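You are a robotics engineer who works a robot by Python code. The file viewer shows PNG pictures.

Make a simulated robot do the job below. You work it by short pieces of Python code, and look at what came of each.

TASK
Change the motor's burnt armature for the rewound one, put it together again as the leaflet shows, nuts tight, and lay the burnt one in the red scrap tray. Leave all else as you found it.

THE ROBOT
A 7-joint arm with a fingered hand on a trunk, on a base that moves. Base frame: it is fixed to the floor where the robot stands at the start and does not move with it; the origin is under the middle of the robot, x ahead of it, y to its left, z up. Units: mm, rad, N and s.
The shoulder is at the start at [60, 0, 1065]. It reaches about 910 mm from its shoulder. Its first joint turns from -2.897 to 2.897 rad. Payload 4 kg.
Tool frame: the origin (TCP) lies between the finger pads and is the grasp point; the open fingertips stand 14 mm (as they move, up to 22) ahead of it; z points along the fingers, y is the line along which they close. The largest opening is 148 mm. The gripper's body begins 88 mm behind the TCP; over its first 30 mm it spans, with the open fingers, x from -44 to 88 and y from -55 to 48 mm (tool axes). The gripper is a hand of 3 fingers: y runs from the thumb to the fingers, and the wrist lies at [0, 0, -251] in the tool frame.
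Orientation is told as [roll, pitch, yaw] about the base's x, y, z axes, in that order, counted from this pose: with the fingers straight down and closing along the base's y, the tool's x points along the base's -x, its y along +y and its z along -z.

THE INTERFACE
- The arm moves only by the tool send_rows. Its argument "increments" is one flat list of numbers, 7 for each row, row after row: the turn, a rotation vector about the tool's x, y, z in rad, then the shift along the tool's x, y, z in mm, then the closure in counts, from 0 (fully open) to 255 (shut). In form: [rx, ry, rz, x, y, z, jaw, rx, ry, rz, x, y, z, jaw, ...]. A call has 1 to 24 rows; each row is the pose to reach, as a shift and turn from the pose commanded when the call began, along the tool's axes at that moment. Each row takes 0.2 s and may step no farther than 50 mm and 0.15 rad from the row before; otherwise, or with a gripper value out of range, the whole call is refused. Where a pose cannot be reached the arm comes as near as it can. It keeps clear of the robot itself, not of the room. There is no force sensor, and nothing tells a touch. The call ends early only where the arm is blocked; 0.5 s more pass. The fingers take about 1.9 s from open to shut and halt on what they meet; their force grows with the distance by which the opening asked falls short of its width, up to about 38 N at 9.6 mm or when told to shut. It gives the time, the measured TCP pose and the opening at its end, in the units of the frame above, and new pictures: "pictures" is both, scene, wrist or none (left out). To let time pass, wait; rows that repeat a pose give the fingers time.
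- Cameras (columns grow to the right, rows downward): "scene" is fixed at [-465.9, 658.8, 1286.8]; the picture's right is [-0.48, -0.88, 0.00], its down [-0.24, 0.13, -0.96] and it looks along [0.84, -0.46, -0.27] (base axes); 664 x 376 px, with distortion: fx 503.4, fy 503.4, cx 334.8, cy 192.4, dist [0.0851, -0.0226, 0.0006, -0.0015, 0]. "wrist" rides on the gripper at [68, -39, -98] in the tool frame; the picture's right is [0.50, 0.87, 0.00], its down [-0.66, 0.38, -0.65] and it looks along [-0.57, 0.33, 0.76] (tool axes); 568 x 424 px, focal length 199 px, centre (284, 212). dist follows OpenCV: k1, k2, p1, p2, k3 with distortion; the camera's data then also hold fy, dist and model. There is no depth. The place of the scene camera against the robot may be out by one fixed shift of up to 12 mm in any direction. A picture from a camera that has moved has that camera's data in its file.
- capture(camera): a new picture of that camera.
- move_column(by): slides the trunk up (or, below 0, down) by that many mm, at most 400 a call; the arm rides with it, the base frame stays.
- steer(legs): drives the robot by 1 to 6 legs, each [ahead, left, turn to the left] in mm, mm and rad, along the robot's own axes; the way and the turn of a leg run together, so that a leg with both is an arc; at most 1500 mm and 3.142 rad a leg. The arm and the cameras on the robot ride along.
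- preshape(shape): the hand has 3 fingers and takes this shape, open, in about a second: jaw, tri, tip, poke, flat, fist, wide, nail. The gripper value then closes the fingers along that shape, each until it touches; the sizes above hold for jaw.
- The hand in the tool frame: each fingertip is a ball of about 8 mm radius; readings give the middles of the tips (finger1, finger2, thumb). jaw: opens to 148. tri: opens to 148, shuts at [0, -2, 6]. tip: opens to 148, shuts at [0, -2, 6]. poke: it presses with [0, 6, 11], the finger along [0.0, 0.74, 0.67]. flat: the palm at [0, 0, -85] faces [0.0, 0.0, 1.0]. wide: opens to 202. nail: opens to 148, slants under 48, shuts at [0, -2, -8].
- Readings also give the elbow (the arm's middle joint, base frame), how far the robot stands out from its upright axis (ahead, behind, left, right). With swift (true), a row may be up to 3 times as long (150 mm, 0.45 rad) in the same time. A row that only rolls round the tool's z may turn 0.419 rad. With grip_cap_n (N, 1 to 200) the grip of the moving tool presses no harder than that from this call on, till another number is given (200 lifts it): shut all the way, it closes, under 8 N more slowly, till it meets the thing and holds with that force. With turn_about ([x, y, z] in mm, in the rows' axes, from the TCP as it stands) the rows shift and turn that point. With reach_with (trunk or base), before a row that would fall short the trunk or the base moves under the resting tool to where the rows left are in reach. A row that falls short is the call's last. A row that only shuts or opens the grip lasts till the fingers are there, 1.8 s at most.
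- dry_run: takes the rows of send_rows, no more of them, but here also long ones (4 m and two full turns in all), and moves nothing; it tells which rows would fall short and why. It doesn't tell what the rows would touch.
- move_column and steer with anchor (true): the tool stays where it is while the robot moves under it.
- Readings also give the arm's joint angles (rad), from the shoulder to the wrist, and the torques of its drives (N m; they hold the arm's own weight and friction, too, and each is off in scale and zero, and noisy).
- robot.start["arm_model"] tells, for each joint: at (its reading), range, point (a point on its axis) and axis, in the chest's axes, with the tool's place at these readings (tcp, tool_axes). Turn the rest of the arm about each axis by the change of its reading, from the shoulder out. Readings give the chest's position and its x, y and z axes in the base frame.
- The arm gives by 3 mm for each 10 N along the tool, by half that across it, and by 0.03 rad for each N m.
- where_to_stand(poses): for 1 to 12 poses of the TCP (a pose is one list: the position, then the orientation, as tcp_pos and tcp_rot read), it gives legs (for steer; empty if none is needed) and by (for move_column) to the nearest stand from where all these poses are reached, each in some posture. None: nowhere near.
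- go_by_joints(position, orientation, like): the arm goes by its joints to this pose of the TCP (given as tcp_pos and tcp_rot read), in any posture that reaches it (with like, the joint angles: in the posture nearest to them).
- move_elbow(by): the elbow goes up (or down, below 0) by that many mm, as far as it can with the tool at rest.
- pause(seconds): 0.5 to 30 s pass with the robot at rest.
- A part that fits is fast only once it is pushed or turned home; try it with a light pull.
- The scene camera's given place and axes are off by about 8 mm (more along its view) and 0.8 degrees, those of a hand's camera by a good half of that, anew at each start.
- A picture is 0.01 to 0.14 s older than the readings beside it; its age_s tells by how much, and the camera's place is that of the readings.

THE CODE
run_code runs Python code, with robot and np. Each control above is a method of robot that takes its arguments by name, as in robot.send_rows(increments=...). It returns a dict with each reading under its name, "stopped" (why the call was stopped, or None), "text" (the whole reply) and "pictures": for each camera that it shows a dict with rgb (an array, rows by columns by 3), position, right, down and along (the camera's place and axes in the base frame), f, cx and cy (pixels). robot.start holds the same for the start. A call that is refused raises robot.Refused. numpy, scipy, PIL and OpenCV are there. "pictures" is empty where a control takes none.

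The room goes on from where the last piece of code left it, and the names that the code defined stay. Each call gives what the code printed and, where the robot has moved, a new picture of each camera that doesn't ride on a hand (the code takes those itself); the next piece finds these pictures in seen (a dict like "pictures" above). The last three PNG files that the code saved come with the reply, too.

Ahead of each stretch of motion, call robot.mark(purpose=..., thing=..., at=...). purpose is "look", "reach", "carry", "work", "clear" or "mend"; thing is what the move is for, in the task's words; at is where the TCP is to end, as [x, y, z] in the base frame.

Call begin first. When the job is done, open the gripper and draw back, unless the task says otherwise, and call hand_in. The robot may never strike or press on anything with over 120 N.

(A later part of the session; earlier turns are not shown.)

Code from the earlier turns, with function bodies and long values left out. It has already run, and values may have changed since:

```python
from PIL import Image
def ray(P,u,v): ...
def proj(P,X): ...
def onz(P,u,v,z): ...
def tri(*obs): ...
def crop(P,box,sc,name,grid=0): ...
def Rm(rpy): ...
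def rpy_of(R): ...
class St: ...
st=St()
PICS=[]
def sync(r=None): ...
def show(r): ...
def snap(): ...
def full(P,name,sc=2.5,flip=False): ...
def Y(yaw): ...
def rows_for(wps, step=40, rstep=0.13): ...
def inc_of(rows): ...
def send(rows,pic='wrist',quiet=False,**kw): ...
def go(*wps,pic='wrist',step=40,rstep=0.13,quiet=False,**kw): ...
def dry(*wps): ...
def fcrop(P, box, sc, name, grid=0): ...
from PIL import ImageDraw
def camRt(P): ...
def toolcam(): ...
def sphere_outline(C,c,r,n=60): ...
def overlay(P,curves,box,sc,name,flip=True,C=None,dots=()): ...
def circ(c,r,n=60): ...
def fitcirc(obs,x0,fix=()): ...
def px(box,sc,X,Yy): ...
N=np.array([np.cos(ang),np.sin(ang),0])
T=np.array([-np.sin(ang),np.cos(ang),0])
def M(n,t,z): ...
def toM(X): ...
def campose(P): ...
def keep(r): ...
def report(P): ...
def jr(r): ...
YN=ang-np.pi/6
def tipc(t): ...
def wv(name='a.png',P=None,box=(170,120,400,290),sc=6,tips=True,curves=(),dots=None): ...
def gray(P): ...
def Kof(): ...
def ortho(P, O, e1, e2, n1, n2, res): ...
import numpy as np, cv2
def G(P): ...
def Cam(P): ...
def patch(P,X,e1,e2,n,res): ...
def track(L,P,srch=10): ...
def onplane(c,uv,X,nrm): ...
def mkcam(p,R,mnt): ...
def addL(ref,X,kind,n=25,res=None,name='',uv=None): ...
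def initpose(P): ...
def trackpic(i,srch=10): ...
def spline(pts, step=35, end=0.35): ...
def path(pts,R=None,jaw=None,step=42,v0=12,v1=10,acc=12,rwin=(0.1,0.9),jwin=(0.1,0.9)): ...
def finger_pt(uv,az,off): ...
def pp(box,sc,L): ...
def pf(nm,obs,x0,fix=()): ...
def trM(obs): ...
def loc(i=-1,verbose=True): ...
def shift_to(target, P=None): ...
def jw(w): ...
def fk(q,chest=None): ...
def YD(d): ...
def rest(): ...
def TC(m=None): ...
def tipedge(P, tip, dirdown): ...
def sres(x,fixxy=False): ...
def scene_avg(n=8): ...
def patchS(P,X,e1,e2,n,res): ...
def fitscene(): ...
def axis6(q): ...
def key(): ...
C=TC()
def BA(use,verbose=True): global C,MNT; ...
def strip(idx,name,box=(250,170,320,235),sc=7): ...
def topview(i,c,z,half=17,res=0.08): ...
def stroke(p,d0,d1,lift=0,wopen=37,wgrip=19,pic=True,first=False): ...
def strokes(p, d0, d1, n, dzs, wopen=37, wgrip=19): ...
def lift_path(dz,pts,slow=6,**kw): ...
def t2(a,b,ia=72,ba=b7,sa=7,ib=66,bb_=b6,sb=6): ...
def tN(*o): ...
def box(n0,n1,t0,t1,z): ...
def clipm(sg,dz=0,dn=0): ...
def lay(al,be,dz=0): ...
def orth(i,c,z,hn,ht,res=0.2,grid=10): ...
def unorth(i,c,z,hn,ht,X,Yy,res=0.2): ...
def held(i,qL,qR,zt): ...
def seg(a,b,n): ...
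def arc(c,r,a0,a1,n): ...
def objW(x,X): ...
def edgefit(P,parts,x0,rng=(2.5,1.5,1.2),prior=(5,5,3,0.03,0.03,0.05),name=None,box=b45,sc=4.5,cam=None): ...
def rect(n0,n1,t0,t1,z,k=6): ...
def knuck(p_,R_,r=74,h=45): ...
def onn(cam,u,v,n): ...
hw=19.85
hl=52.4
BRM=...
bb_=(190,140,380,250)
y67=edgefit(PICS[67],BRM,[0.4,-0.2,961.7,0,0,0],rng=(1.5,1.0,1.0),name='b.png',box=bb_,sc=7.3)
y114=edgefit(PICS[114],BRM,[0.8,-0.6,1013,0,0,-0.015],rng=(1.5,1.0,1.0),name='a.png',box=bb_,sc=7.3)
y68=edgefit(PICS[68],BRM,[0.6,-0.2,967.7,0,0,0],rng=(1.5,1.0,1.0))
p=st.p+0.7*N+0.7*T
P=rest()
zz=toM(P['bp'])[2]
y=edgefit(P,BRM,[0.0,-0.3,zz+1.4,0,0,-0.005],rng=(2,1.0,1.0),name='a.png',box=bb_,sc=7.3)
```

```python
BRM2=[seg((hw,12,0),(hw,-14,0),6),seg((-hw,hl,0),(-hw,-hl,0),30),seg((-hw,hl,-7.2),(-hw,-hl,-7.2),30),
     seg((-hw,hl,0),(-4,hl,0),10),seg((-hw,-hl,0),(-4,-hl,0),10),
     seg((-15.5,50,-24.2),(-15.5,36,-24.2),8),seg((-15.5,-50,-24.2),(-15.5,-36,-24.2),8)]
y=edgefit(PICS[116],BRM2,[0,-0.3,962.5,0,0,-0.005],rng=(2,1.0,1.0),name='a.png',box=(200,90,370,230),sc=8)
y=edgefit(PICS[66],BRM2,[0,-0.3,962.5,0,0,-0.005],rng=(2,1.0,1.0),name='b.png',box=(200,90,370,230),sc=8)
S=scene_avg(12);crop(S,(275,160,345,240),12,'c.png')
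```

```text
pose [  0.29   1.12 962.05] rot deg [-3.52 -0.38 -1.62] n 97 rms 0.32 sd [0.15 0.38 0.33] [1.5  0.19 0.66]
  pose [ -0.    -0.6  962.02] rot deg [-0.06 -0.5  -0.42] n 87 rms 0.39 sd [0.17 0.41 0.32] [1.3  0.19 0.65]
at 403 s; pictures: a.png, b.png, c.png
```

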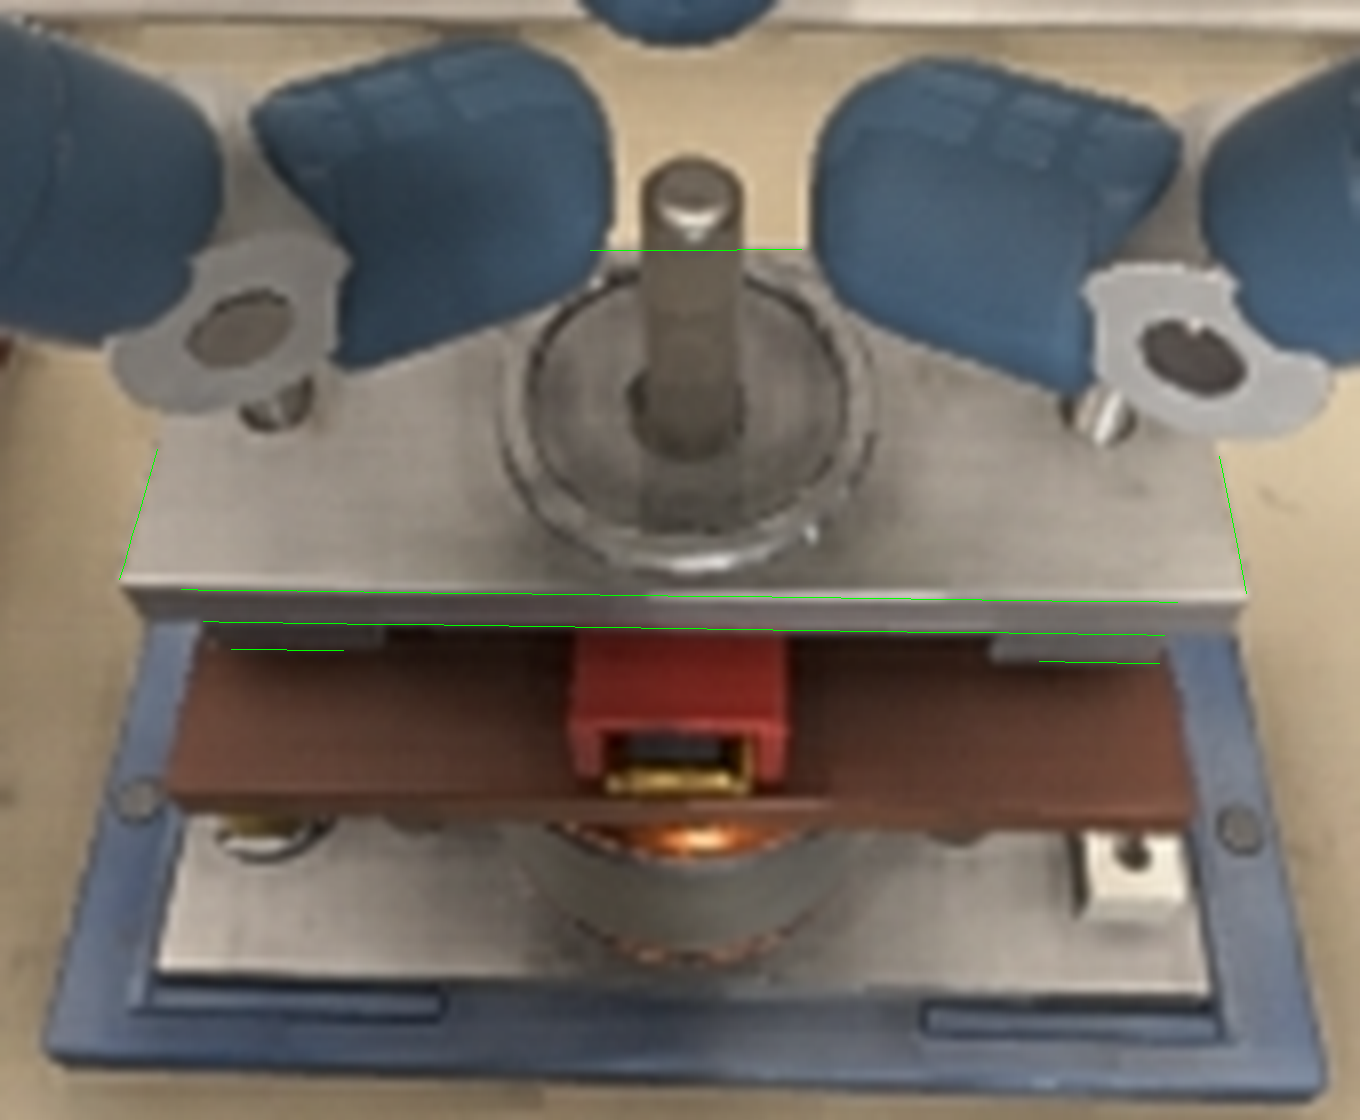

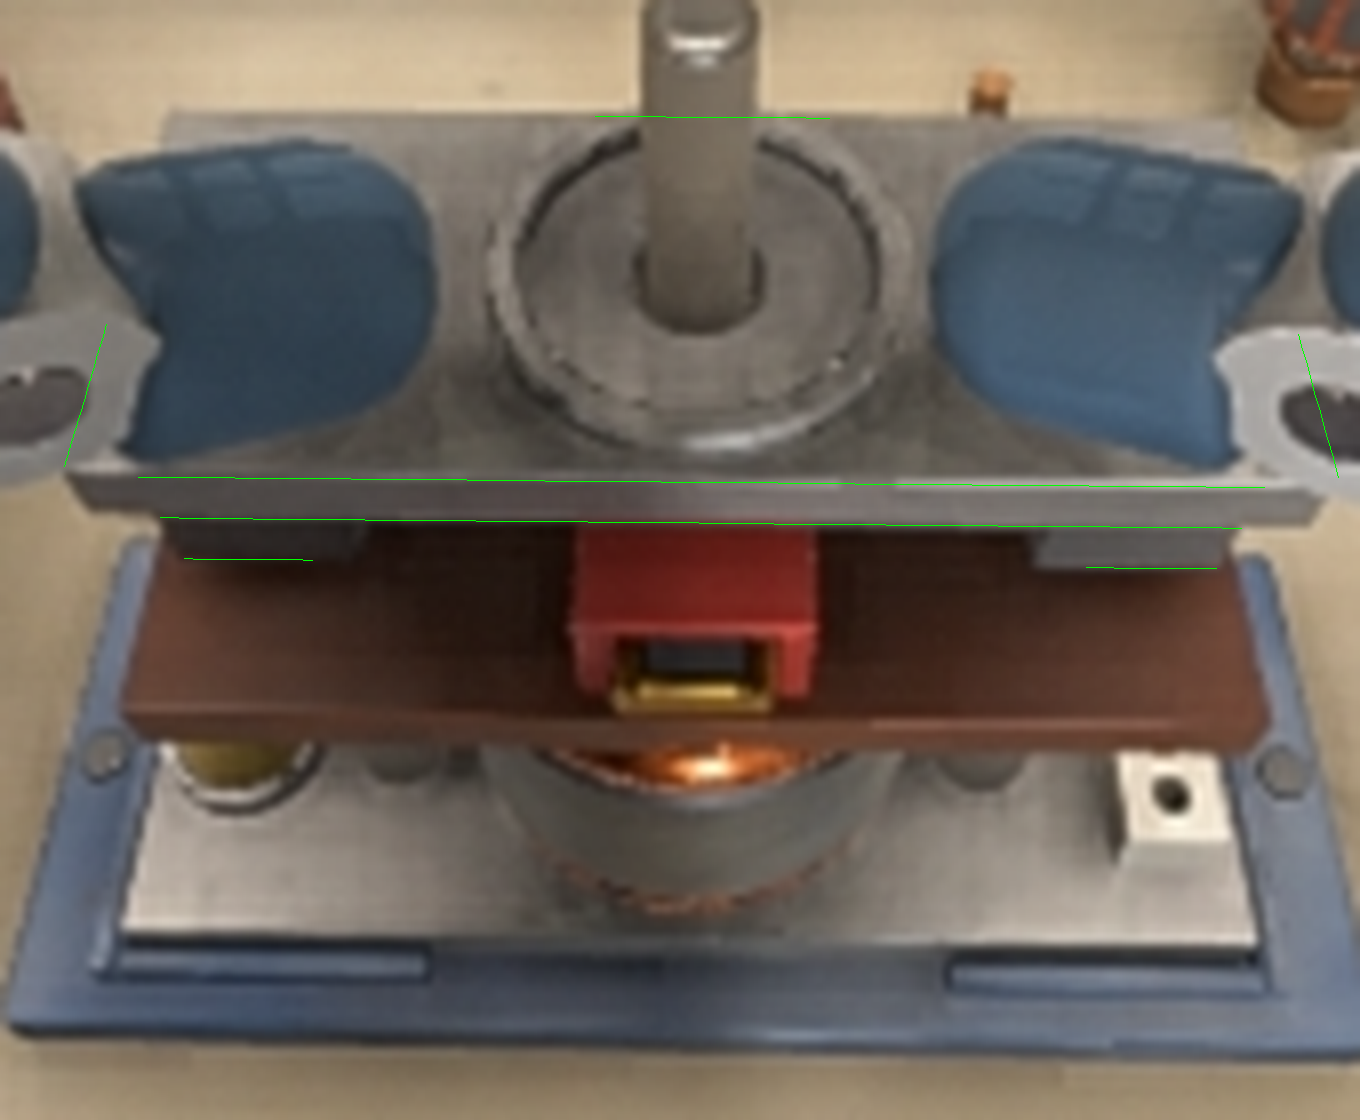

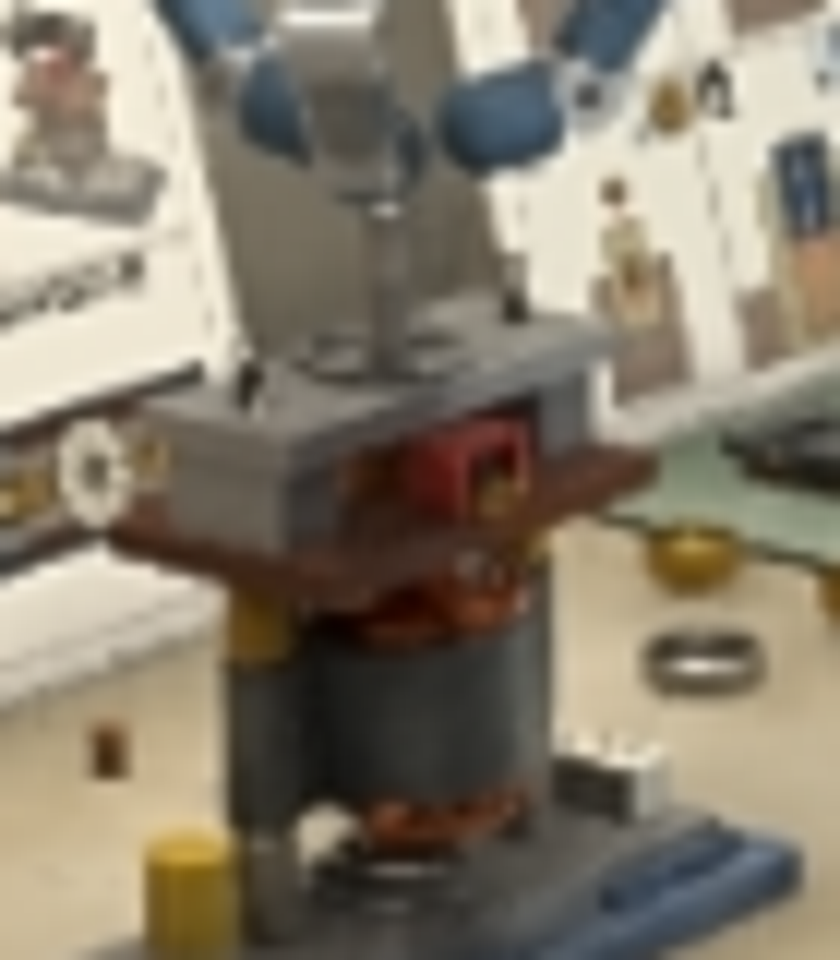

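```python
for i in range(18,62):
    P=PICS[i]
    if 'bp' in P: print(i,toM(P['bp']).round(1),round(np.degrees(rpy_of(P['bR'])[2]-YN)),np.linalg.norm(P['tips'][:,:2],axis=1).round(1),P['tips'][:,2].round(0))
```

```text
18 [  6.4 -44.3 972.5] 57 [19.  14.4 16.2] [3. 3. 4.]
19 [  4.6 -39.6 972.4] 57 [19.  14.4 16.2] [3. 3. 4.]
20 [ -0.8 -38.1 973.4] 51 [20.7 17.6 21.8] [4. 3. 4.]
21 [ -0.6 -37.8 974.7] 4 [19.7 20.6 21.1] [5. 4. 4.]
22 [ -0.8 -41.3 977.1] 4 [17.9 20.5 20.8] [5. 5. 5.]
23 [ -0.9 -41.3 977.1] 56 [16.  18.6 18. ] [6. 4. 4.]
24 [  0.2 -41.8 978.7] 56 [16.3 18.6 18. ] [3. 4. 4.]
25 [  0.4 -40.9 977.8] 56 [17.9 17.2 18. ] [3. 4. 4.]
26 [ -0.6 -41.6 976.8] 56 [15.8 17.9 16.8] [4. 4. 4.]
27 [ -0.8 -41.6 977.9] 56 [15.8 17.9 16.8] [4. 4. 4.]
28 [ -0.6 -41.2 978.3] 57 [17.1 18.3 16.5] [4. 5. 5.]
29 [ -0.7 -41.2 979.8] 57 [15.9 18.3 18.2] [4. 5. 5.]
30 [  0.4 -41.6 978.3] 57 [17.  17.6 17.4] [4. 5. 5.]
31 [ -0.1 -41.8 980.2] 57 [15.6 18.8 17.4] [4. 4. 5.]
32 [ -0.6 -41.5 979.7] 57 [16.9 17.9 17.3] [5. 5. 4.]
33 [ -0.1 -42.5 979.3] 57 [17.  18.2 18.4] [5. 5. 5.]
34 [  0.1 -41.8 978.6] 57 [17.8 18.2 16.6] [5. 5. 5.]
35 [ -0.1 -41.5 979.8] 57 [17.8 16.7 17.2] [5. 5. 5.]
36 [ -0.2 -41.5 979.9] 57 [16.8 17.2 17.1] [5. 6. 5.]
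37 [  0.6 -42.7 979.7] 57 [17.5 18.6 16.7] [4. 5. 4.]
38 [ -0.9 -40.3 980. ] 52 [27.9 27.7 27. ] [6. 6. 5.]
39 [ -0.8 -41.1 979.4] 1 [27.9 27.7 27. ] [6. 6. 5.]
40 [ -1.3 -40.6 979.7] 61 [15.6 18.6 17.5] [4. 5. 5.]
41 [ -0.3 -40.4 979.9] 61 [16.  16.9 17.5] [5. 4. 5.]
42 [  0.7 -42.3 980. ] 61 [16.7 18.4 16.8] [5. 4. 5.]
43 [  0.2 -40.7 980.6] 61 [15.8 17.2 18.1] [4. 5. 5.]
44 [  0.5 -41.8 979.9] 61 [16.6 17.2 18.3] [5. 5. 6.]
45 [ -0.1 -40.5 980.2] 61 [16.9 18.1 16.9] [4. 5. 5.]
46 [  0.  -40.4 980.3] 61 [16.5 18.  17.7] [4. 5. 6.]
47 [ -0.3 -41.  979.7] 61 [16.7 18.  17.7] [4. 5. 6.]
48 [ -0.3 -40.4 980.7] 61 [17.  18.6 17.7] [5. 6. 6.]
49 [ -0.7 -40.7 983.2] 62 [17.2 17.6 17. ] [5. 5. 5.]
50 [  61.9 -254.1  844.9] 0 [16.6 19.2 17. ] [5. 5. 5.]
51 [  61.7 -254.4  841. ] 0 [26.  26.5 25.7] [6. 6. 6.]
52 [ -0.8  41.  993.6] -58 [26.  26.5 25.7] [6. 6. 6.]
53 [  2.   39.6 976.7] 0 [18.7 17.5 16.9] [5. 4. 5.]
54 [  0.2  39.5 978.4] 0 [17.4 19.  15.7] [5. 5. 3.]
55 [  0.6  40.7 979.7] 2 [17.  18.  17.5] [5. 6. 5.]
56 [  0.3  40.3 983.6] 2 [17.3 17.5 16.7] [4. 5. 5.]
57 [ 115.  -253.9  841.6] 0 [26.  26.3 26.1] [6. 5. 7.]
58 [ -0.1  -0.2 992.4] 0 [27.4 27.6 27.3] [6. 6. 6.]
59 [  1.1  -0.3 979.6] 0 [16.  17.7 15.2] [4. 4. 4.]
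60 [  1.   -0.5 983. ] 0 [20.8 20.4 20.5] [6. 6. 6.]
61 [ -0.5  -1.1 962.4] 0 [28.2 29.1 29.1] [-8. -8. -8.]
at 403 s; pictures: none, as the robot has not moved
```

```python
def tile(ids,box,sc,name,cols=3):
    ims=[np.array(Image.fromarray(PICS[i]['rgb']).crop(box).resize((int((box[2]-box[0])*sc),int((box[3]-box[1])*sc)),Image.LANCZOS).rotate(180)) for i in ids]
    for k,i in enumerate(ids):
        im=Image.fromarray(ims[k]);ImageDraw.Draw(im).text((5,5),str(i),fill=(0,255,0));ims[k]=np.array(im)
    while len(ims)%cols: ims.append(ims[0]*0)
    Image.fromarray(np.vstack([np.hstack(ims[k:k+cols]) for k in range(0,len(ims),cols)])).save(name)
tile([22,39,48,49,50,51,52,55,56],(235,160,335,245),4.8,'a.png')
tile([57,64,65],(130,90,440,300),1.55,'b.png')
```

```text
at 403 s; pictures: a.png, b.png
```

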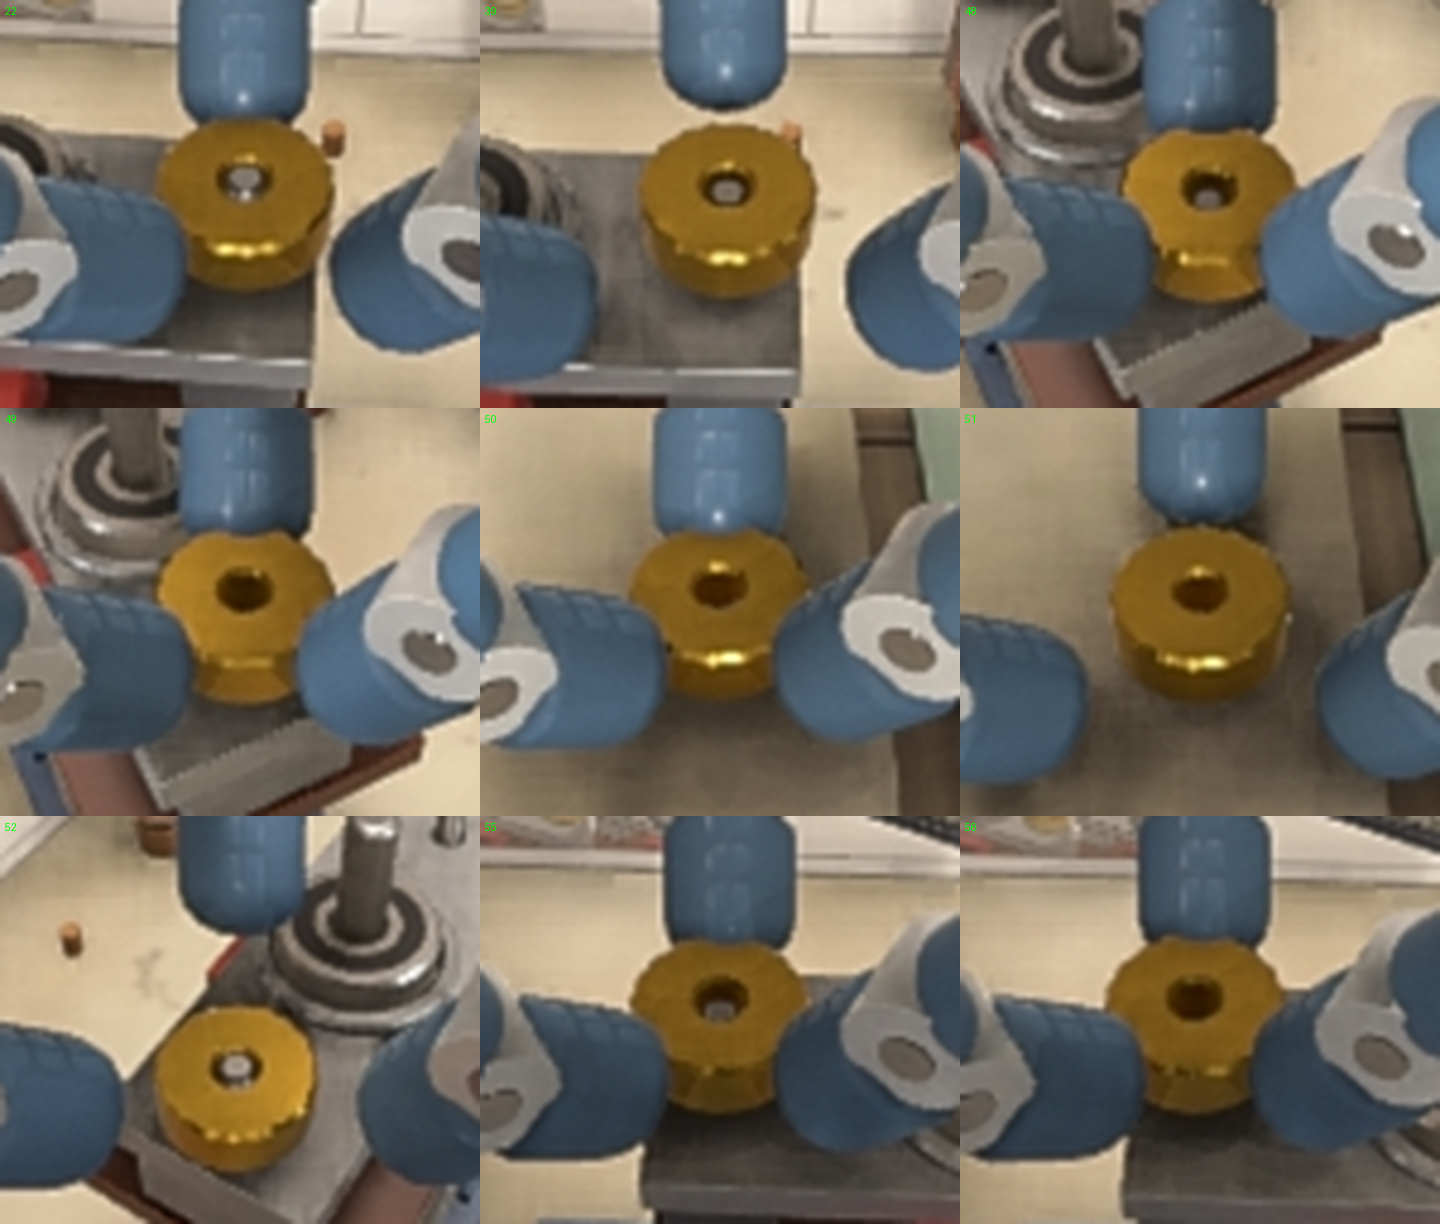

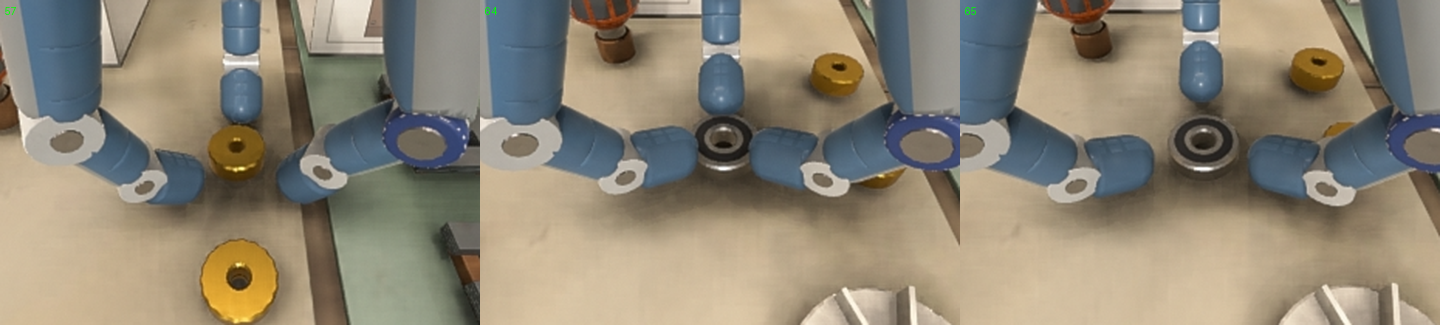

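```python
tg=M(61.7,-254.2,841)
robot.mark(purpose='reach',thing='right brass nut',at=list(map(float,tg)))
r=go((st.p+[0,0,20]-6*T,None,None,20),pic=None)
r=robot.preshape(shape='tip');keep(r);st.jaw=0
off=M(0,0,0)-M(0.8,0.6,0.6)
rows=path([M(15,-85,1015),M(50,-205,965),M(61.7,-252,895)+off,M(61.7,-254.2,858)+off],R=YD(0),jaw=jw(40),step=45,v0=14,v1=8,acc=9,jwin=(0.0,0.8))
print(len(rows))
r=send(rows,pic=None)
P=rest();loc();wv('a.png')
```

```text
t 404.4 pos [627.5, 159.8, 1016.6] rot [-0.005, 0.0, -0.08] w 25.0 stop None
  tips [[18.3, 9.9, -8.1], [-18.3, 10.1, -8.1], [-0.5, -21.9, -8.9]] q [-0.552, 0.267, -0.197, 1.772, 0.054, 1.112, -1.155]
  tq [0.36, -12.74, -0.24, -5.66, 0.0, 0.05, 0.0] chest [171.1, -0.1, 1064.4]
  cmd [ 625.95  158.57 1017.  ] [ 0.    0.   -0.09] err [ 1.55  1.23 -0.4 ]
11
t 408.0 pos [788.7, -38.6, 857.0] rot [0.002, 0.0, -0.094] w 41.6 stop None
  tips [[21.5, 13.8, 5.5], [-20.8, 12.0, 4.7], [-0.1, -30.5, 5.6]] q [-0.087, 0.846, -0.258, 1.356, 0.237, 0.97, -1.698]
  tq [-0.06, -20.64, -0.98, -4.84, 0.0, -0.06, 0.02] chest [171.0, -0.2, 1064.8]
  cmd [785.98 -41.46 857.4 ] [ 0.    0.   -0.09] err [ 2.72  2.86 -0.4 ]
  pic 117
  loc 117 n 3 M [  62.7  -253.39  856.89] rpy [  1.8  -0.1 -94.9] fk- [-0.11  0.44 -0.06] | act-cmd [ 1.8   1.41 -0.51]
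at 408 s; pictures: scene, a.png
```

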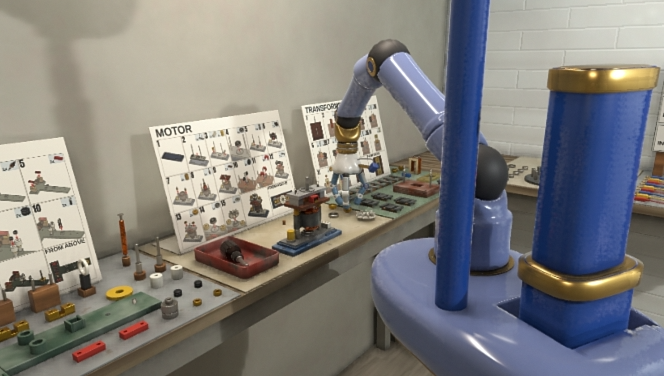

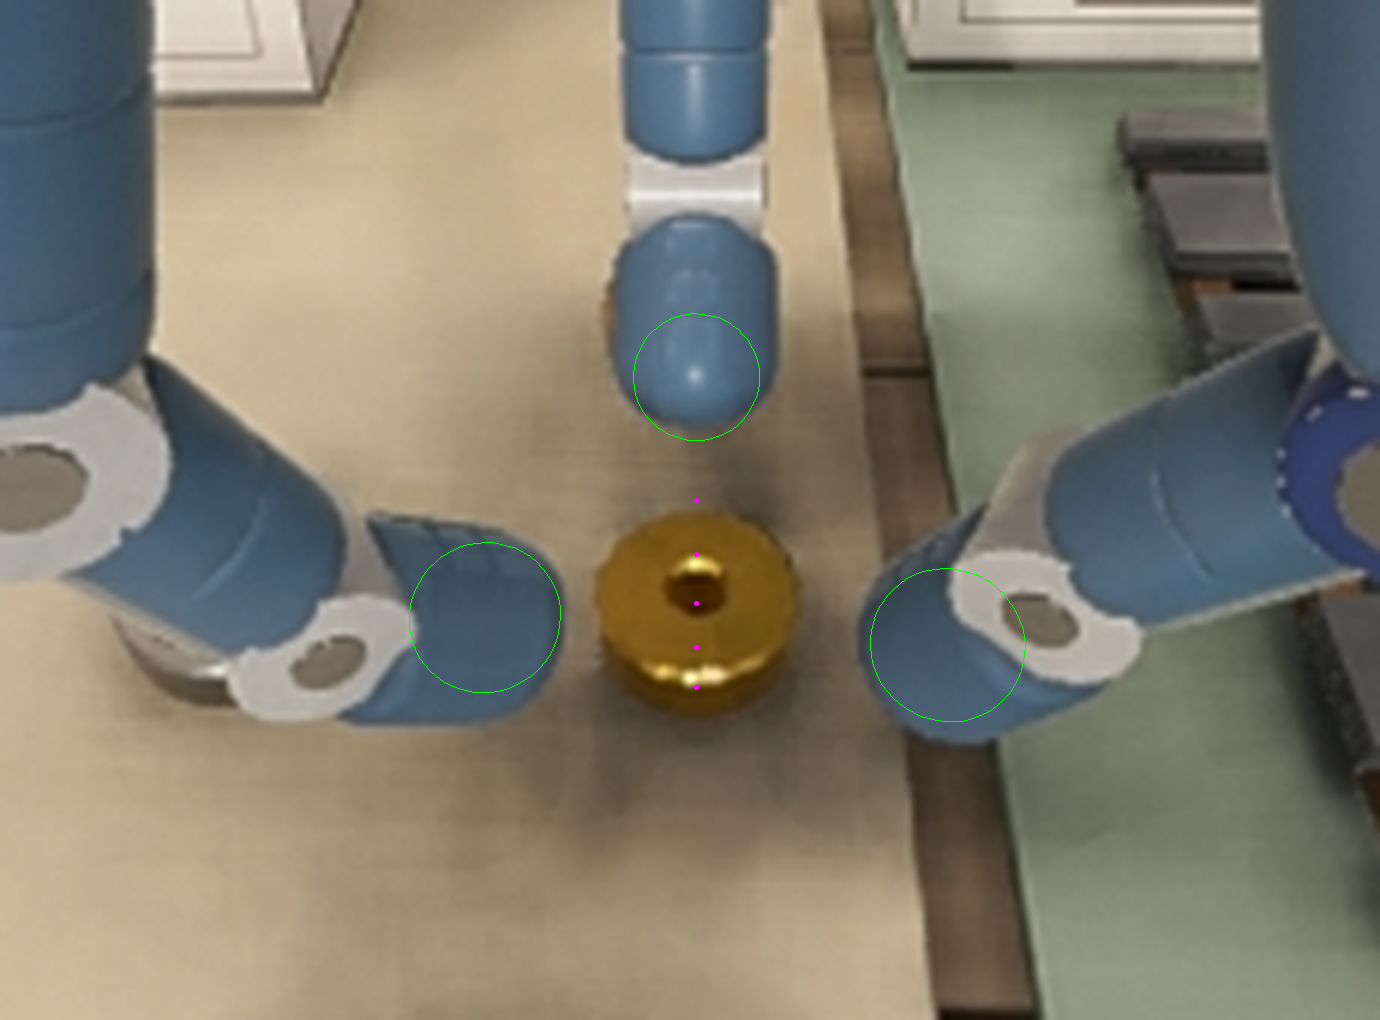

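```python
p=shift_to(M(62.6,-253.4,841.3))
r=go((p+[0,0,9],YD(35),jw(36)),(p,YD(60),jw(34)),pic=None,rstep=0.145)
P=rest();loc();wv('a.png')
r=go((None,None,jw(19)),(None,None,None),(None,None,None),pic=None,grip_cap_n=15)
P=rest();loc();wv('b.png')
```

```text
t 410.2 pos [787.0, -40.5, 842.5] rot [0.001, 0.005, 0.959] w 35.0 stop None
  tips [[21.1, 12.7, 4.8], [-22.7, 11.8, 6.2], [-0.2, -24.7, 5.9]] q [0.056, 0.857, -0.023, 1.36, 0.017, 0.929, -2.611]
  tq [0.32, -21.13, 0.15, -4.52, 0.02, -0.01, 0.05] chest [169.3, -0.3, 1066.4]
  cmd [785.89 -41.51 841.81] [0.   0.   0.95] err [1.11 1.01 0.69]
  pic 118
  loc 118 n 4 M [  62.39 -253.46  842.77] rpy [  1.    5.6 958.2] fk- [-0.93 -0.13 -0.08] | act-cmd [1.59 1.35 0.96]
t 411.9 pos [787.3, -40.4, 842.2] rot [0.001, 0.004, 0.957] w 24.7 stop None
  tips [[15.9, 8.2, 3.7], [-15.4, 9.0, 4.5], [0.0, -18.1, 4.5]] q [0.056, 0.859, -0.023, 1.36, 0.017, 0.929, -2.608]
  tq [0.18, -21.0, -0.28, -4.73, -0.04, -0.02, 0.02] chest [169.3, -0.2, 1066.4]
  cmd [785.89 -41.51 841.81] [0.   0.   0.95] err [1.41 1.11 0.39]
  pic 119
  loc 119 n 4 M [  61.99 -253.1   841.98] rpy [  2.2   5.3 956.3] fk- [-0.93 -0.27 -0.4 ] | act-cmd [1.19 1.71 0.17]
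at 412 s; pictures: scene, a.png, b.png
```

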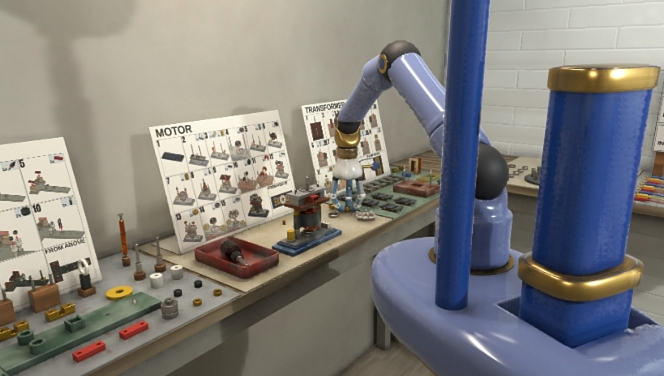

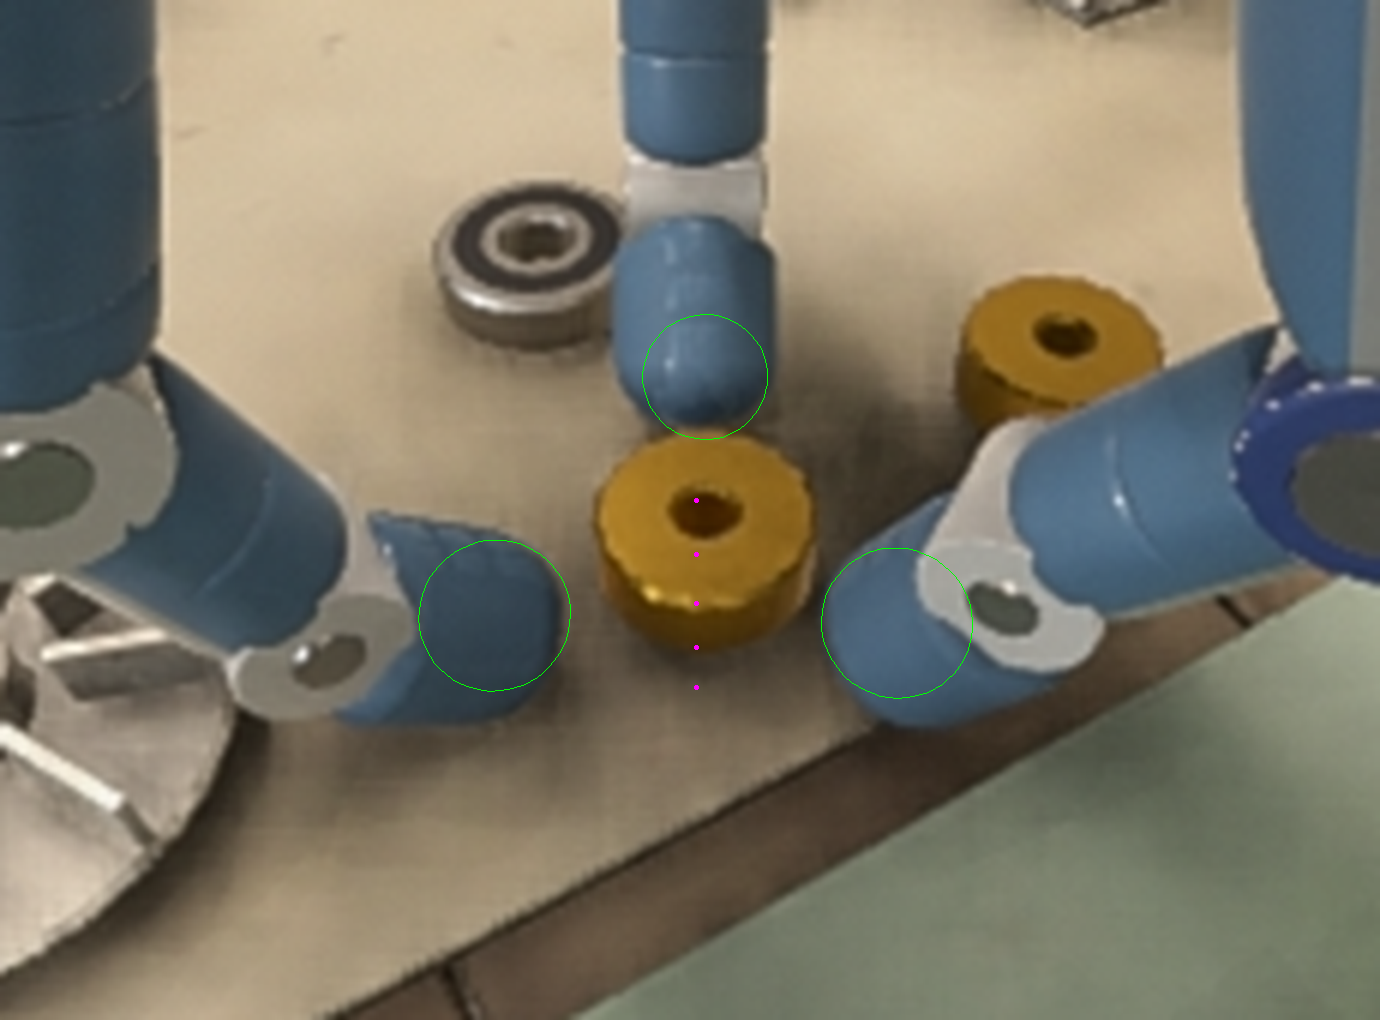

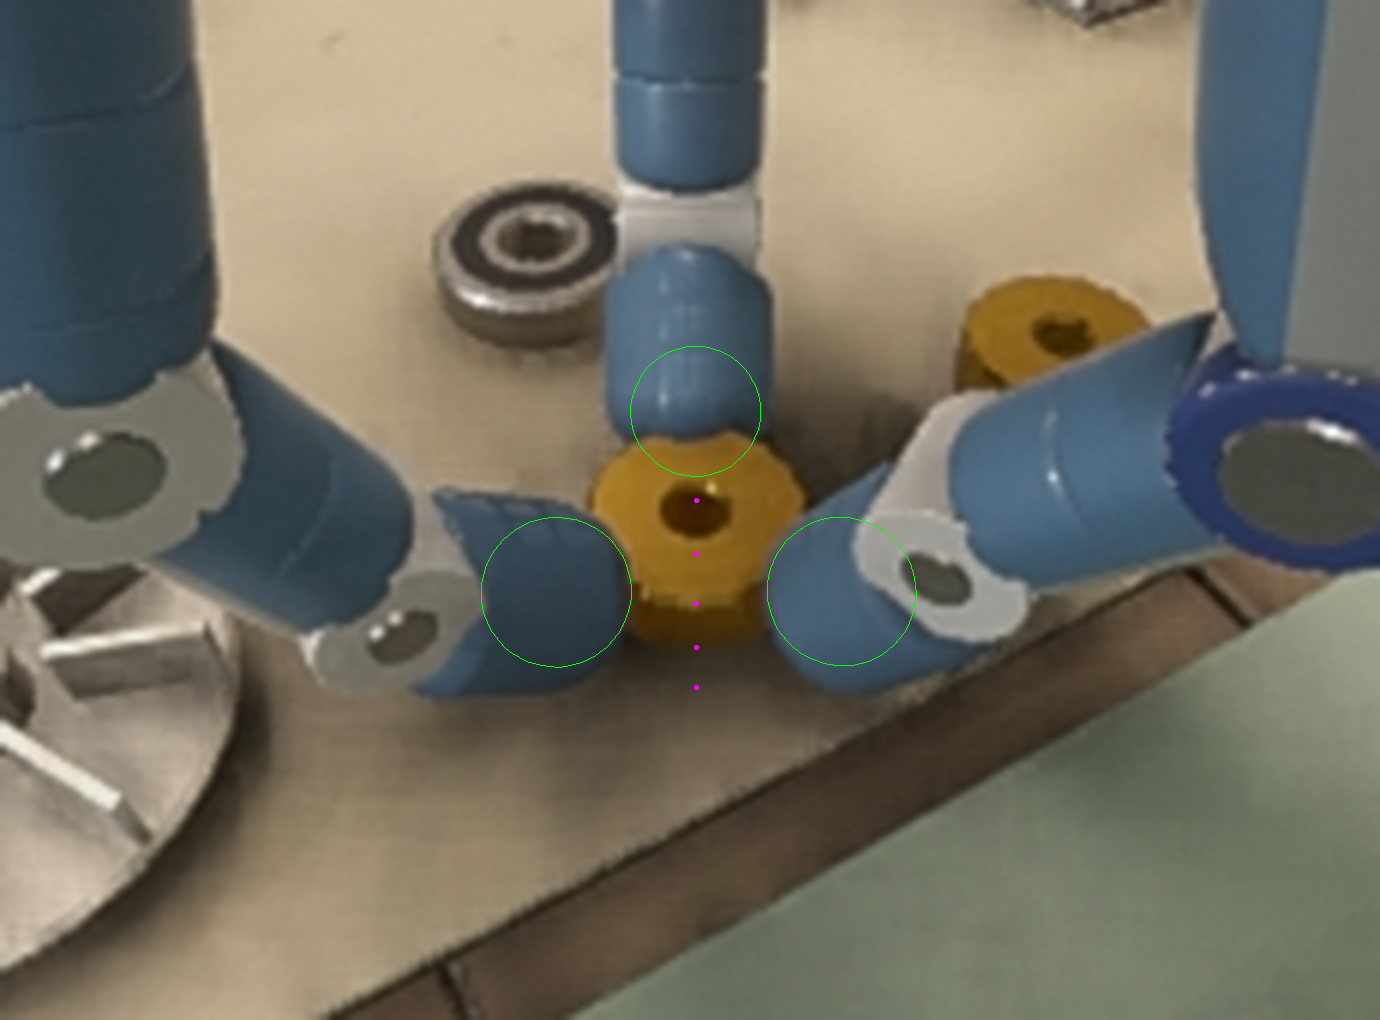

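```python
robot.mark(purpose='carry',thing='right brass nut',at=list(map(float,M(0,-40.9,980.5))))
off=M(0,0,0)-M(1.2,1.2,0.5)
rows=lift_path(12,[M(58,-245,910),M(35,-175,990),M(8,-85,1014),M(0,-45,1006)+off,M(0,-40.9,997)+off],slow=12,R=YD(61),step=42,v0=14,v1=5,acc=8)
r=send(rows,pic=None)
P=rest();loc();wv('a.png',box=(220,130,350,250),sc=9,curves=[])
```

```text
t 414.7 pos [641.5, 127.0, 997.6] rot [-0.001, 0.003, 0.973] w 23.7 stop None
  tips [[14.1, 8.3, 4.1], [-15.3, 8.9, 5.1], [0.0, -18.1, 4.5]] q [-0.255, 0.297, 0.056, 1.796, -0.021, 1.049, -2.224]
  tq [0.43, -13.38, 0.31, -5.24, 0.03, -0.04, -0.02] chest [170.5, 0.4, 1065.1]
  cmd [640.68 125.83 996.5 ] [0.   0.   0.97] err [0.82 1.17 1.1 ]
  pic 120
  loc 120 n 23 M [  0.94 -41.83 997.22] rpy [ -3.2   0.8 972.6] fk- [ 0.32  0.79 -1.42] | act-cmd [2.14 0.27 0.72]
at 415 s; pictures: scene, a.png
```

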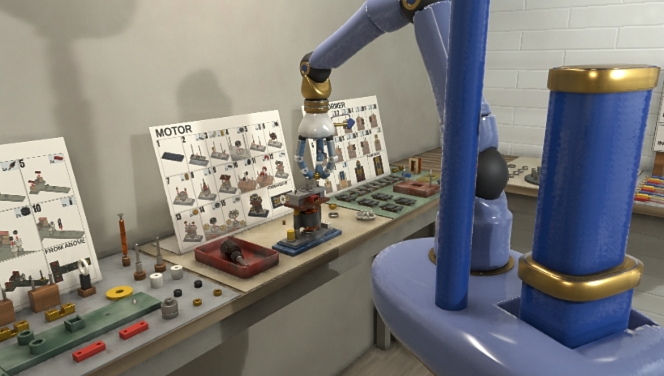

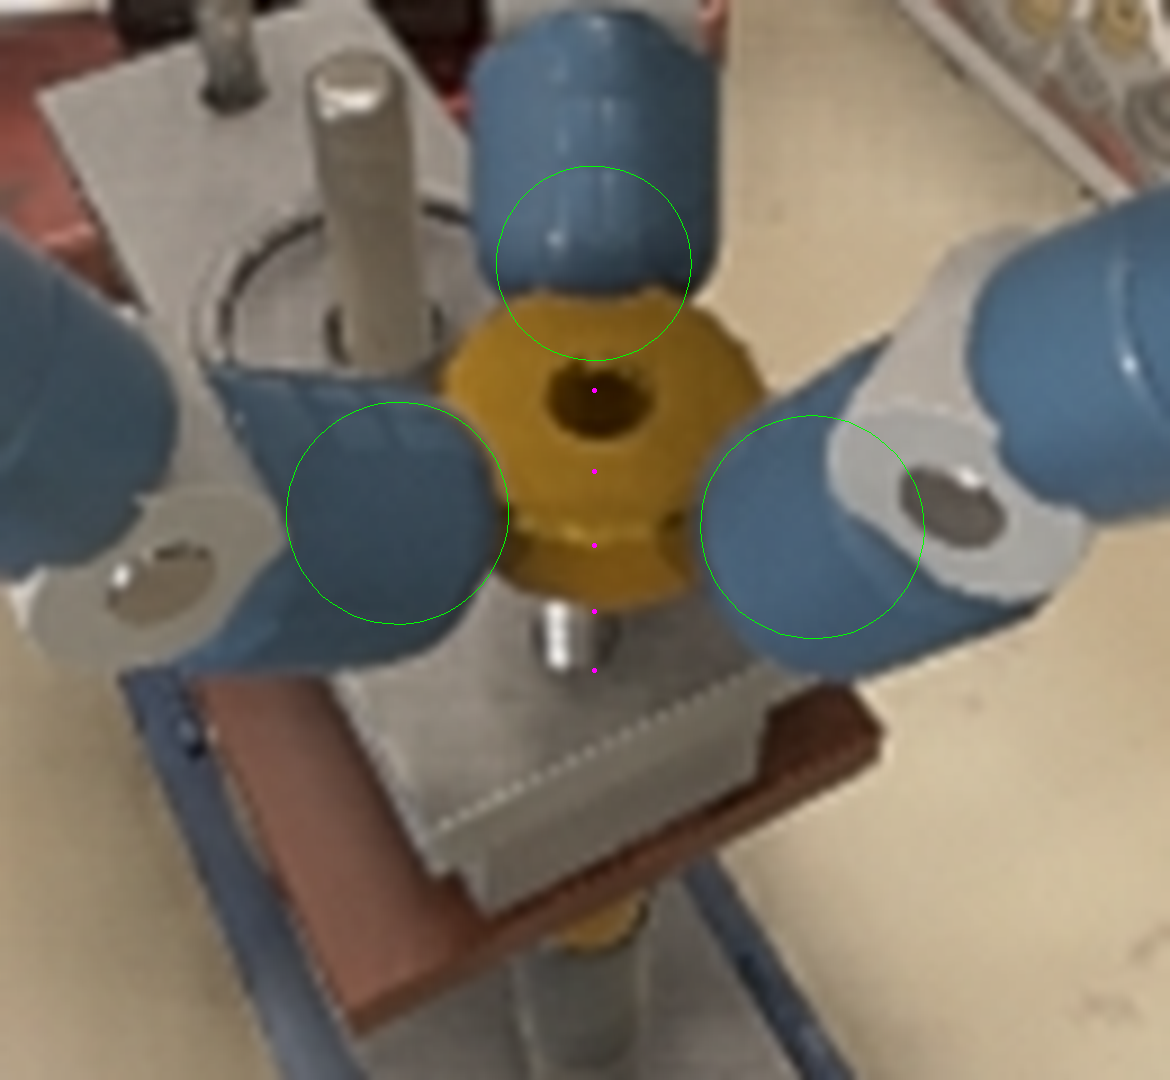

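```python
bn=(220,130,350,250);P=PICS[120]
print('stud base',toM(onz(P['cam'],*px(bn,9,575,637),962)))
NUTM=[arc((0,0,0),3.9,0,360,20)]
for dz in (1.0,1.7,2.4): print(dz,toM(onz(P['cam'],*px(bn,9,601,401),toM(P['bp'])[2]-dz)))
# earlier: nut on stud at delta 61 (pic 48), hole position in the tool frame
for i in (48,49,119,120):
    overlay(PICS[i],[],(255,175,315,235),11,f't{i}.png',C=C,dots=[np.array([0,0,z]) for z in (0,10,20)])
Image.fromarray(np.vstack([np.hstack([np.array(Image.open(f't{i}.png')) for i in g]) for g in ((48,49),(119,120))])).save('a.png')
```

```text
stud base [ -0.27 -40.55 962.  ]
1.0 [  1.26 -42.22 996.22]
1.7 [  1.54 -41.72 995.52]
2.4 [  1.82 -41.23 994.82]
at 415 s; pictures: t119.png, t120.png, a.png
```

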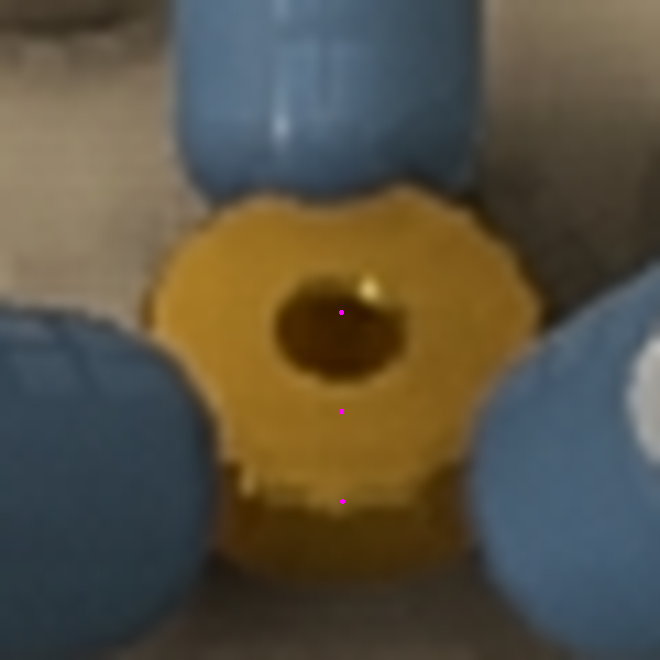

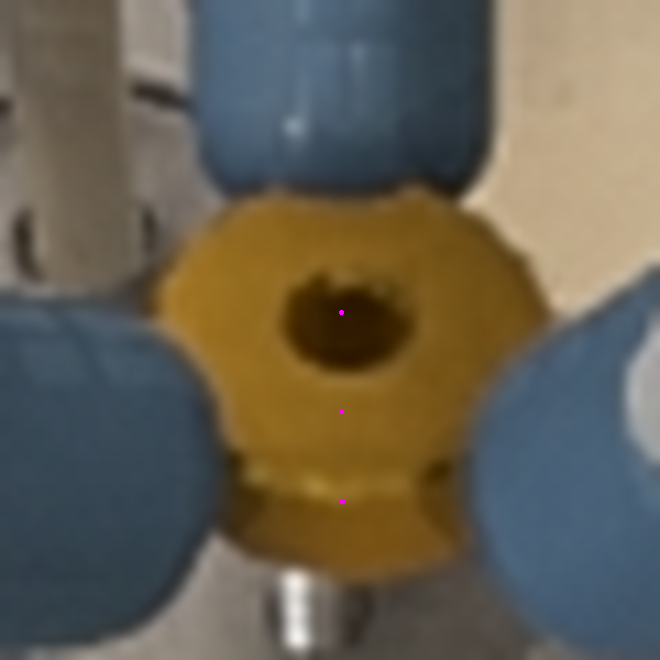

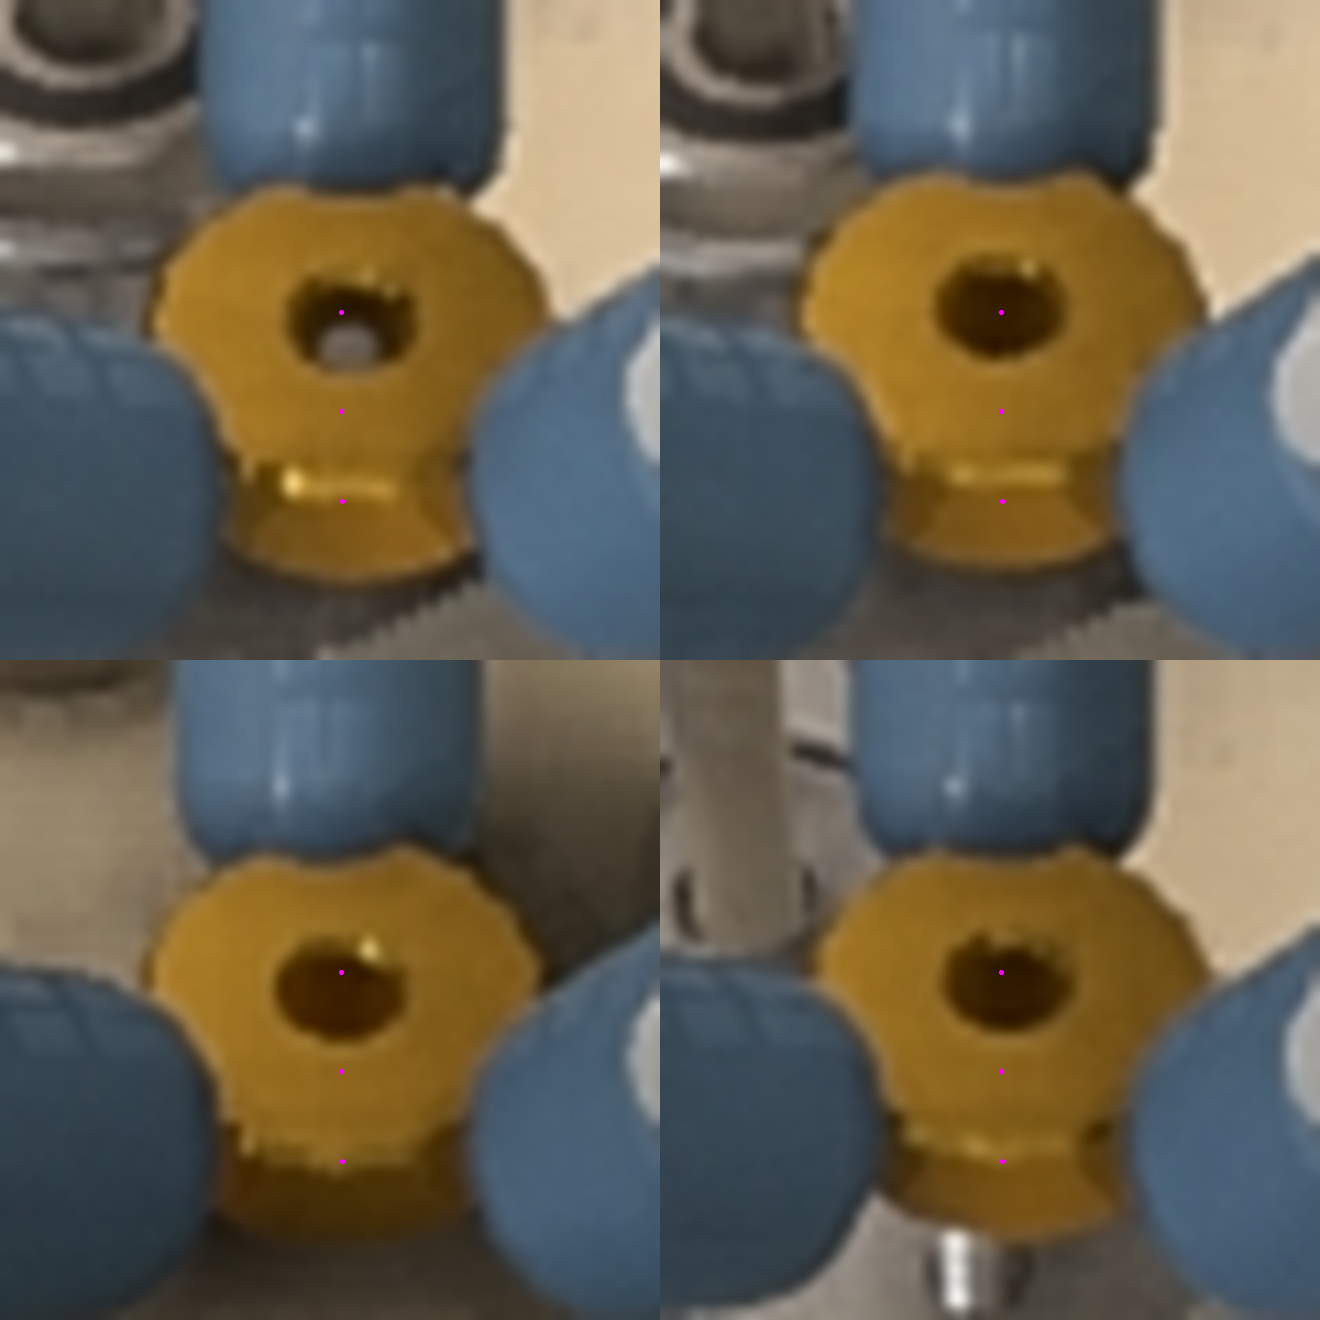

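```python
p=shift_to(M(-0.5,-40.5,994.5))
r=go((p,None,None,4),pic=None)
P=rest();loc();wv('a.png',box=bn,sc=9,tips=False)
print('stud base pred',(np.array(bn[2:])-proj(P['cam'],M(-0.27,-40.55,962))-.5)*9)
```

```text
t 415.2 pos [640.6, 127.5, 993.5] rot [-0.001, 0.001, 0.973] w 23.7 stop None
  tips [[14.1, 8.3, 4.1], [-15.3, 8.9, 5.1], [0.0, -18.1, 4.5]] q [-0.255, 0.293, 0.056, 1.808, -0.021, 1.04, -2.224]
  tq [-0.21, -14.22, 0.13, -5.28, -0.08, 0.0, 0.03] chest [170.5, 0.3, 1065.1]
  cmd [638.81 126.44 993.78] [0.   0.   0.97] err [ 1.79  1.06 -0.28]
  pic 121
  loc 121 n 21 M [ -1.22 -40.07 994.16] rpy [ -2.1   0.4 972.9] fk- [ 0.47 -0.65 -0.21] | act-cmd [1.42 0.7  0.38]
stud base pred [606.49 623.6 ]
at 415 s; pictures: scene, a.png
```

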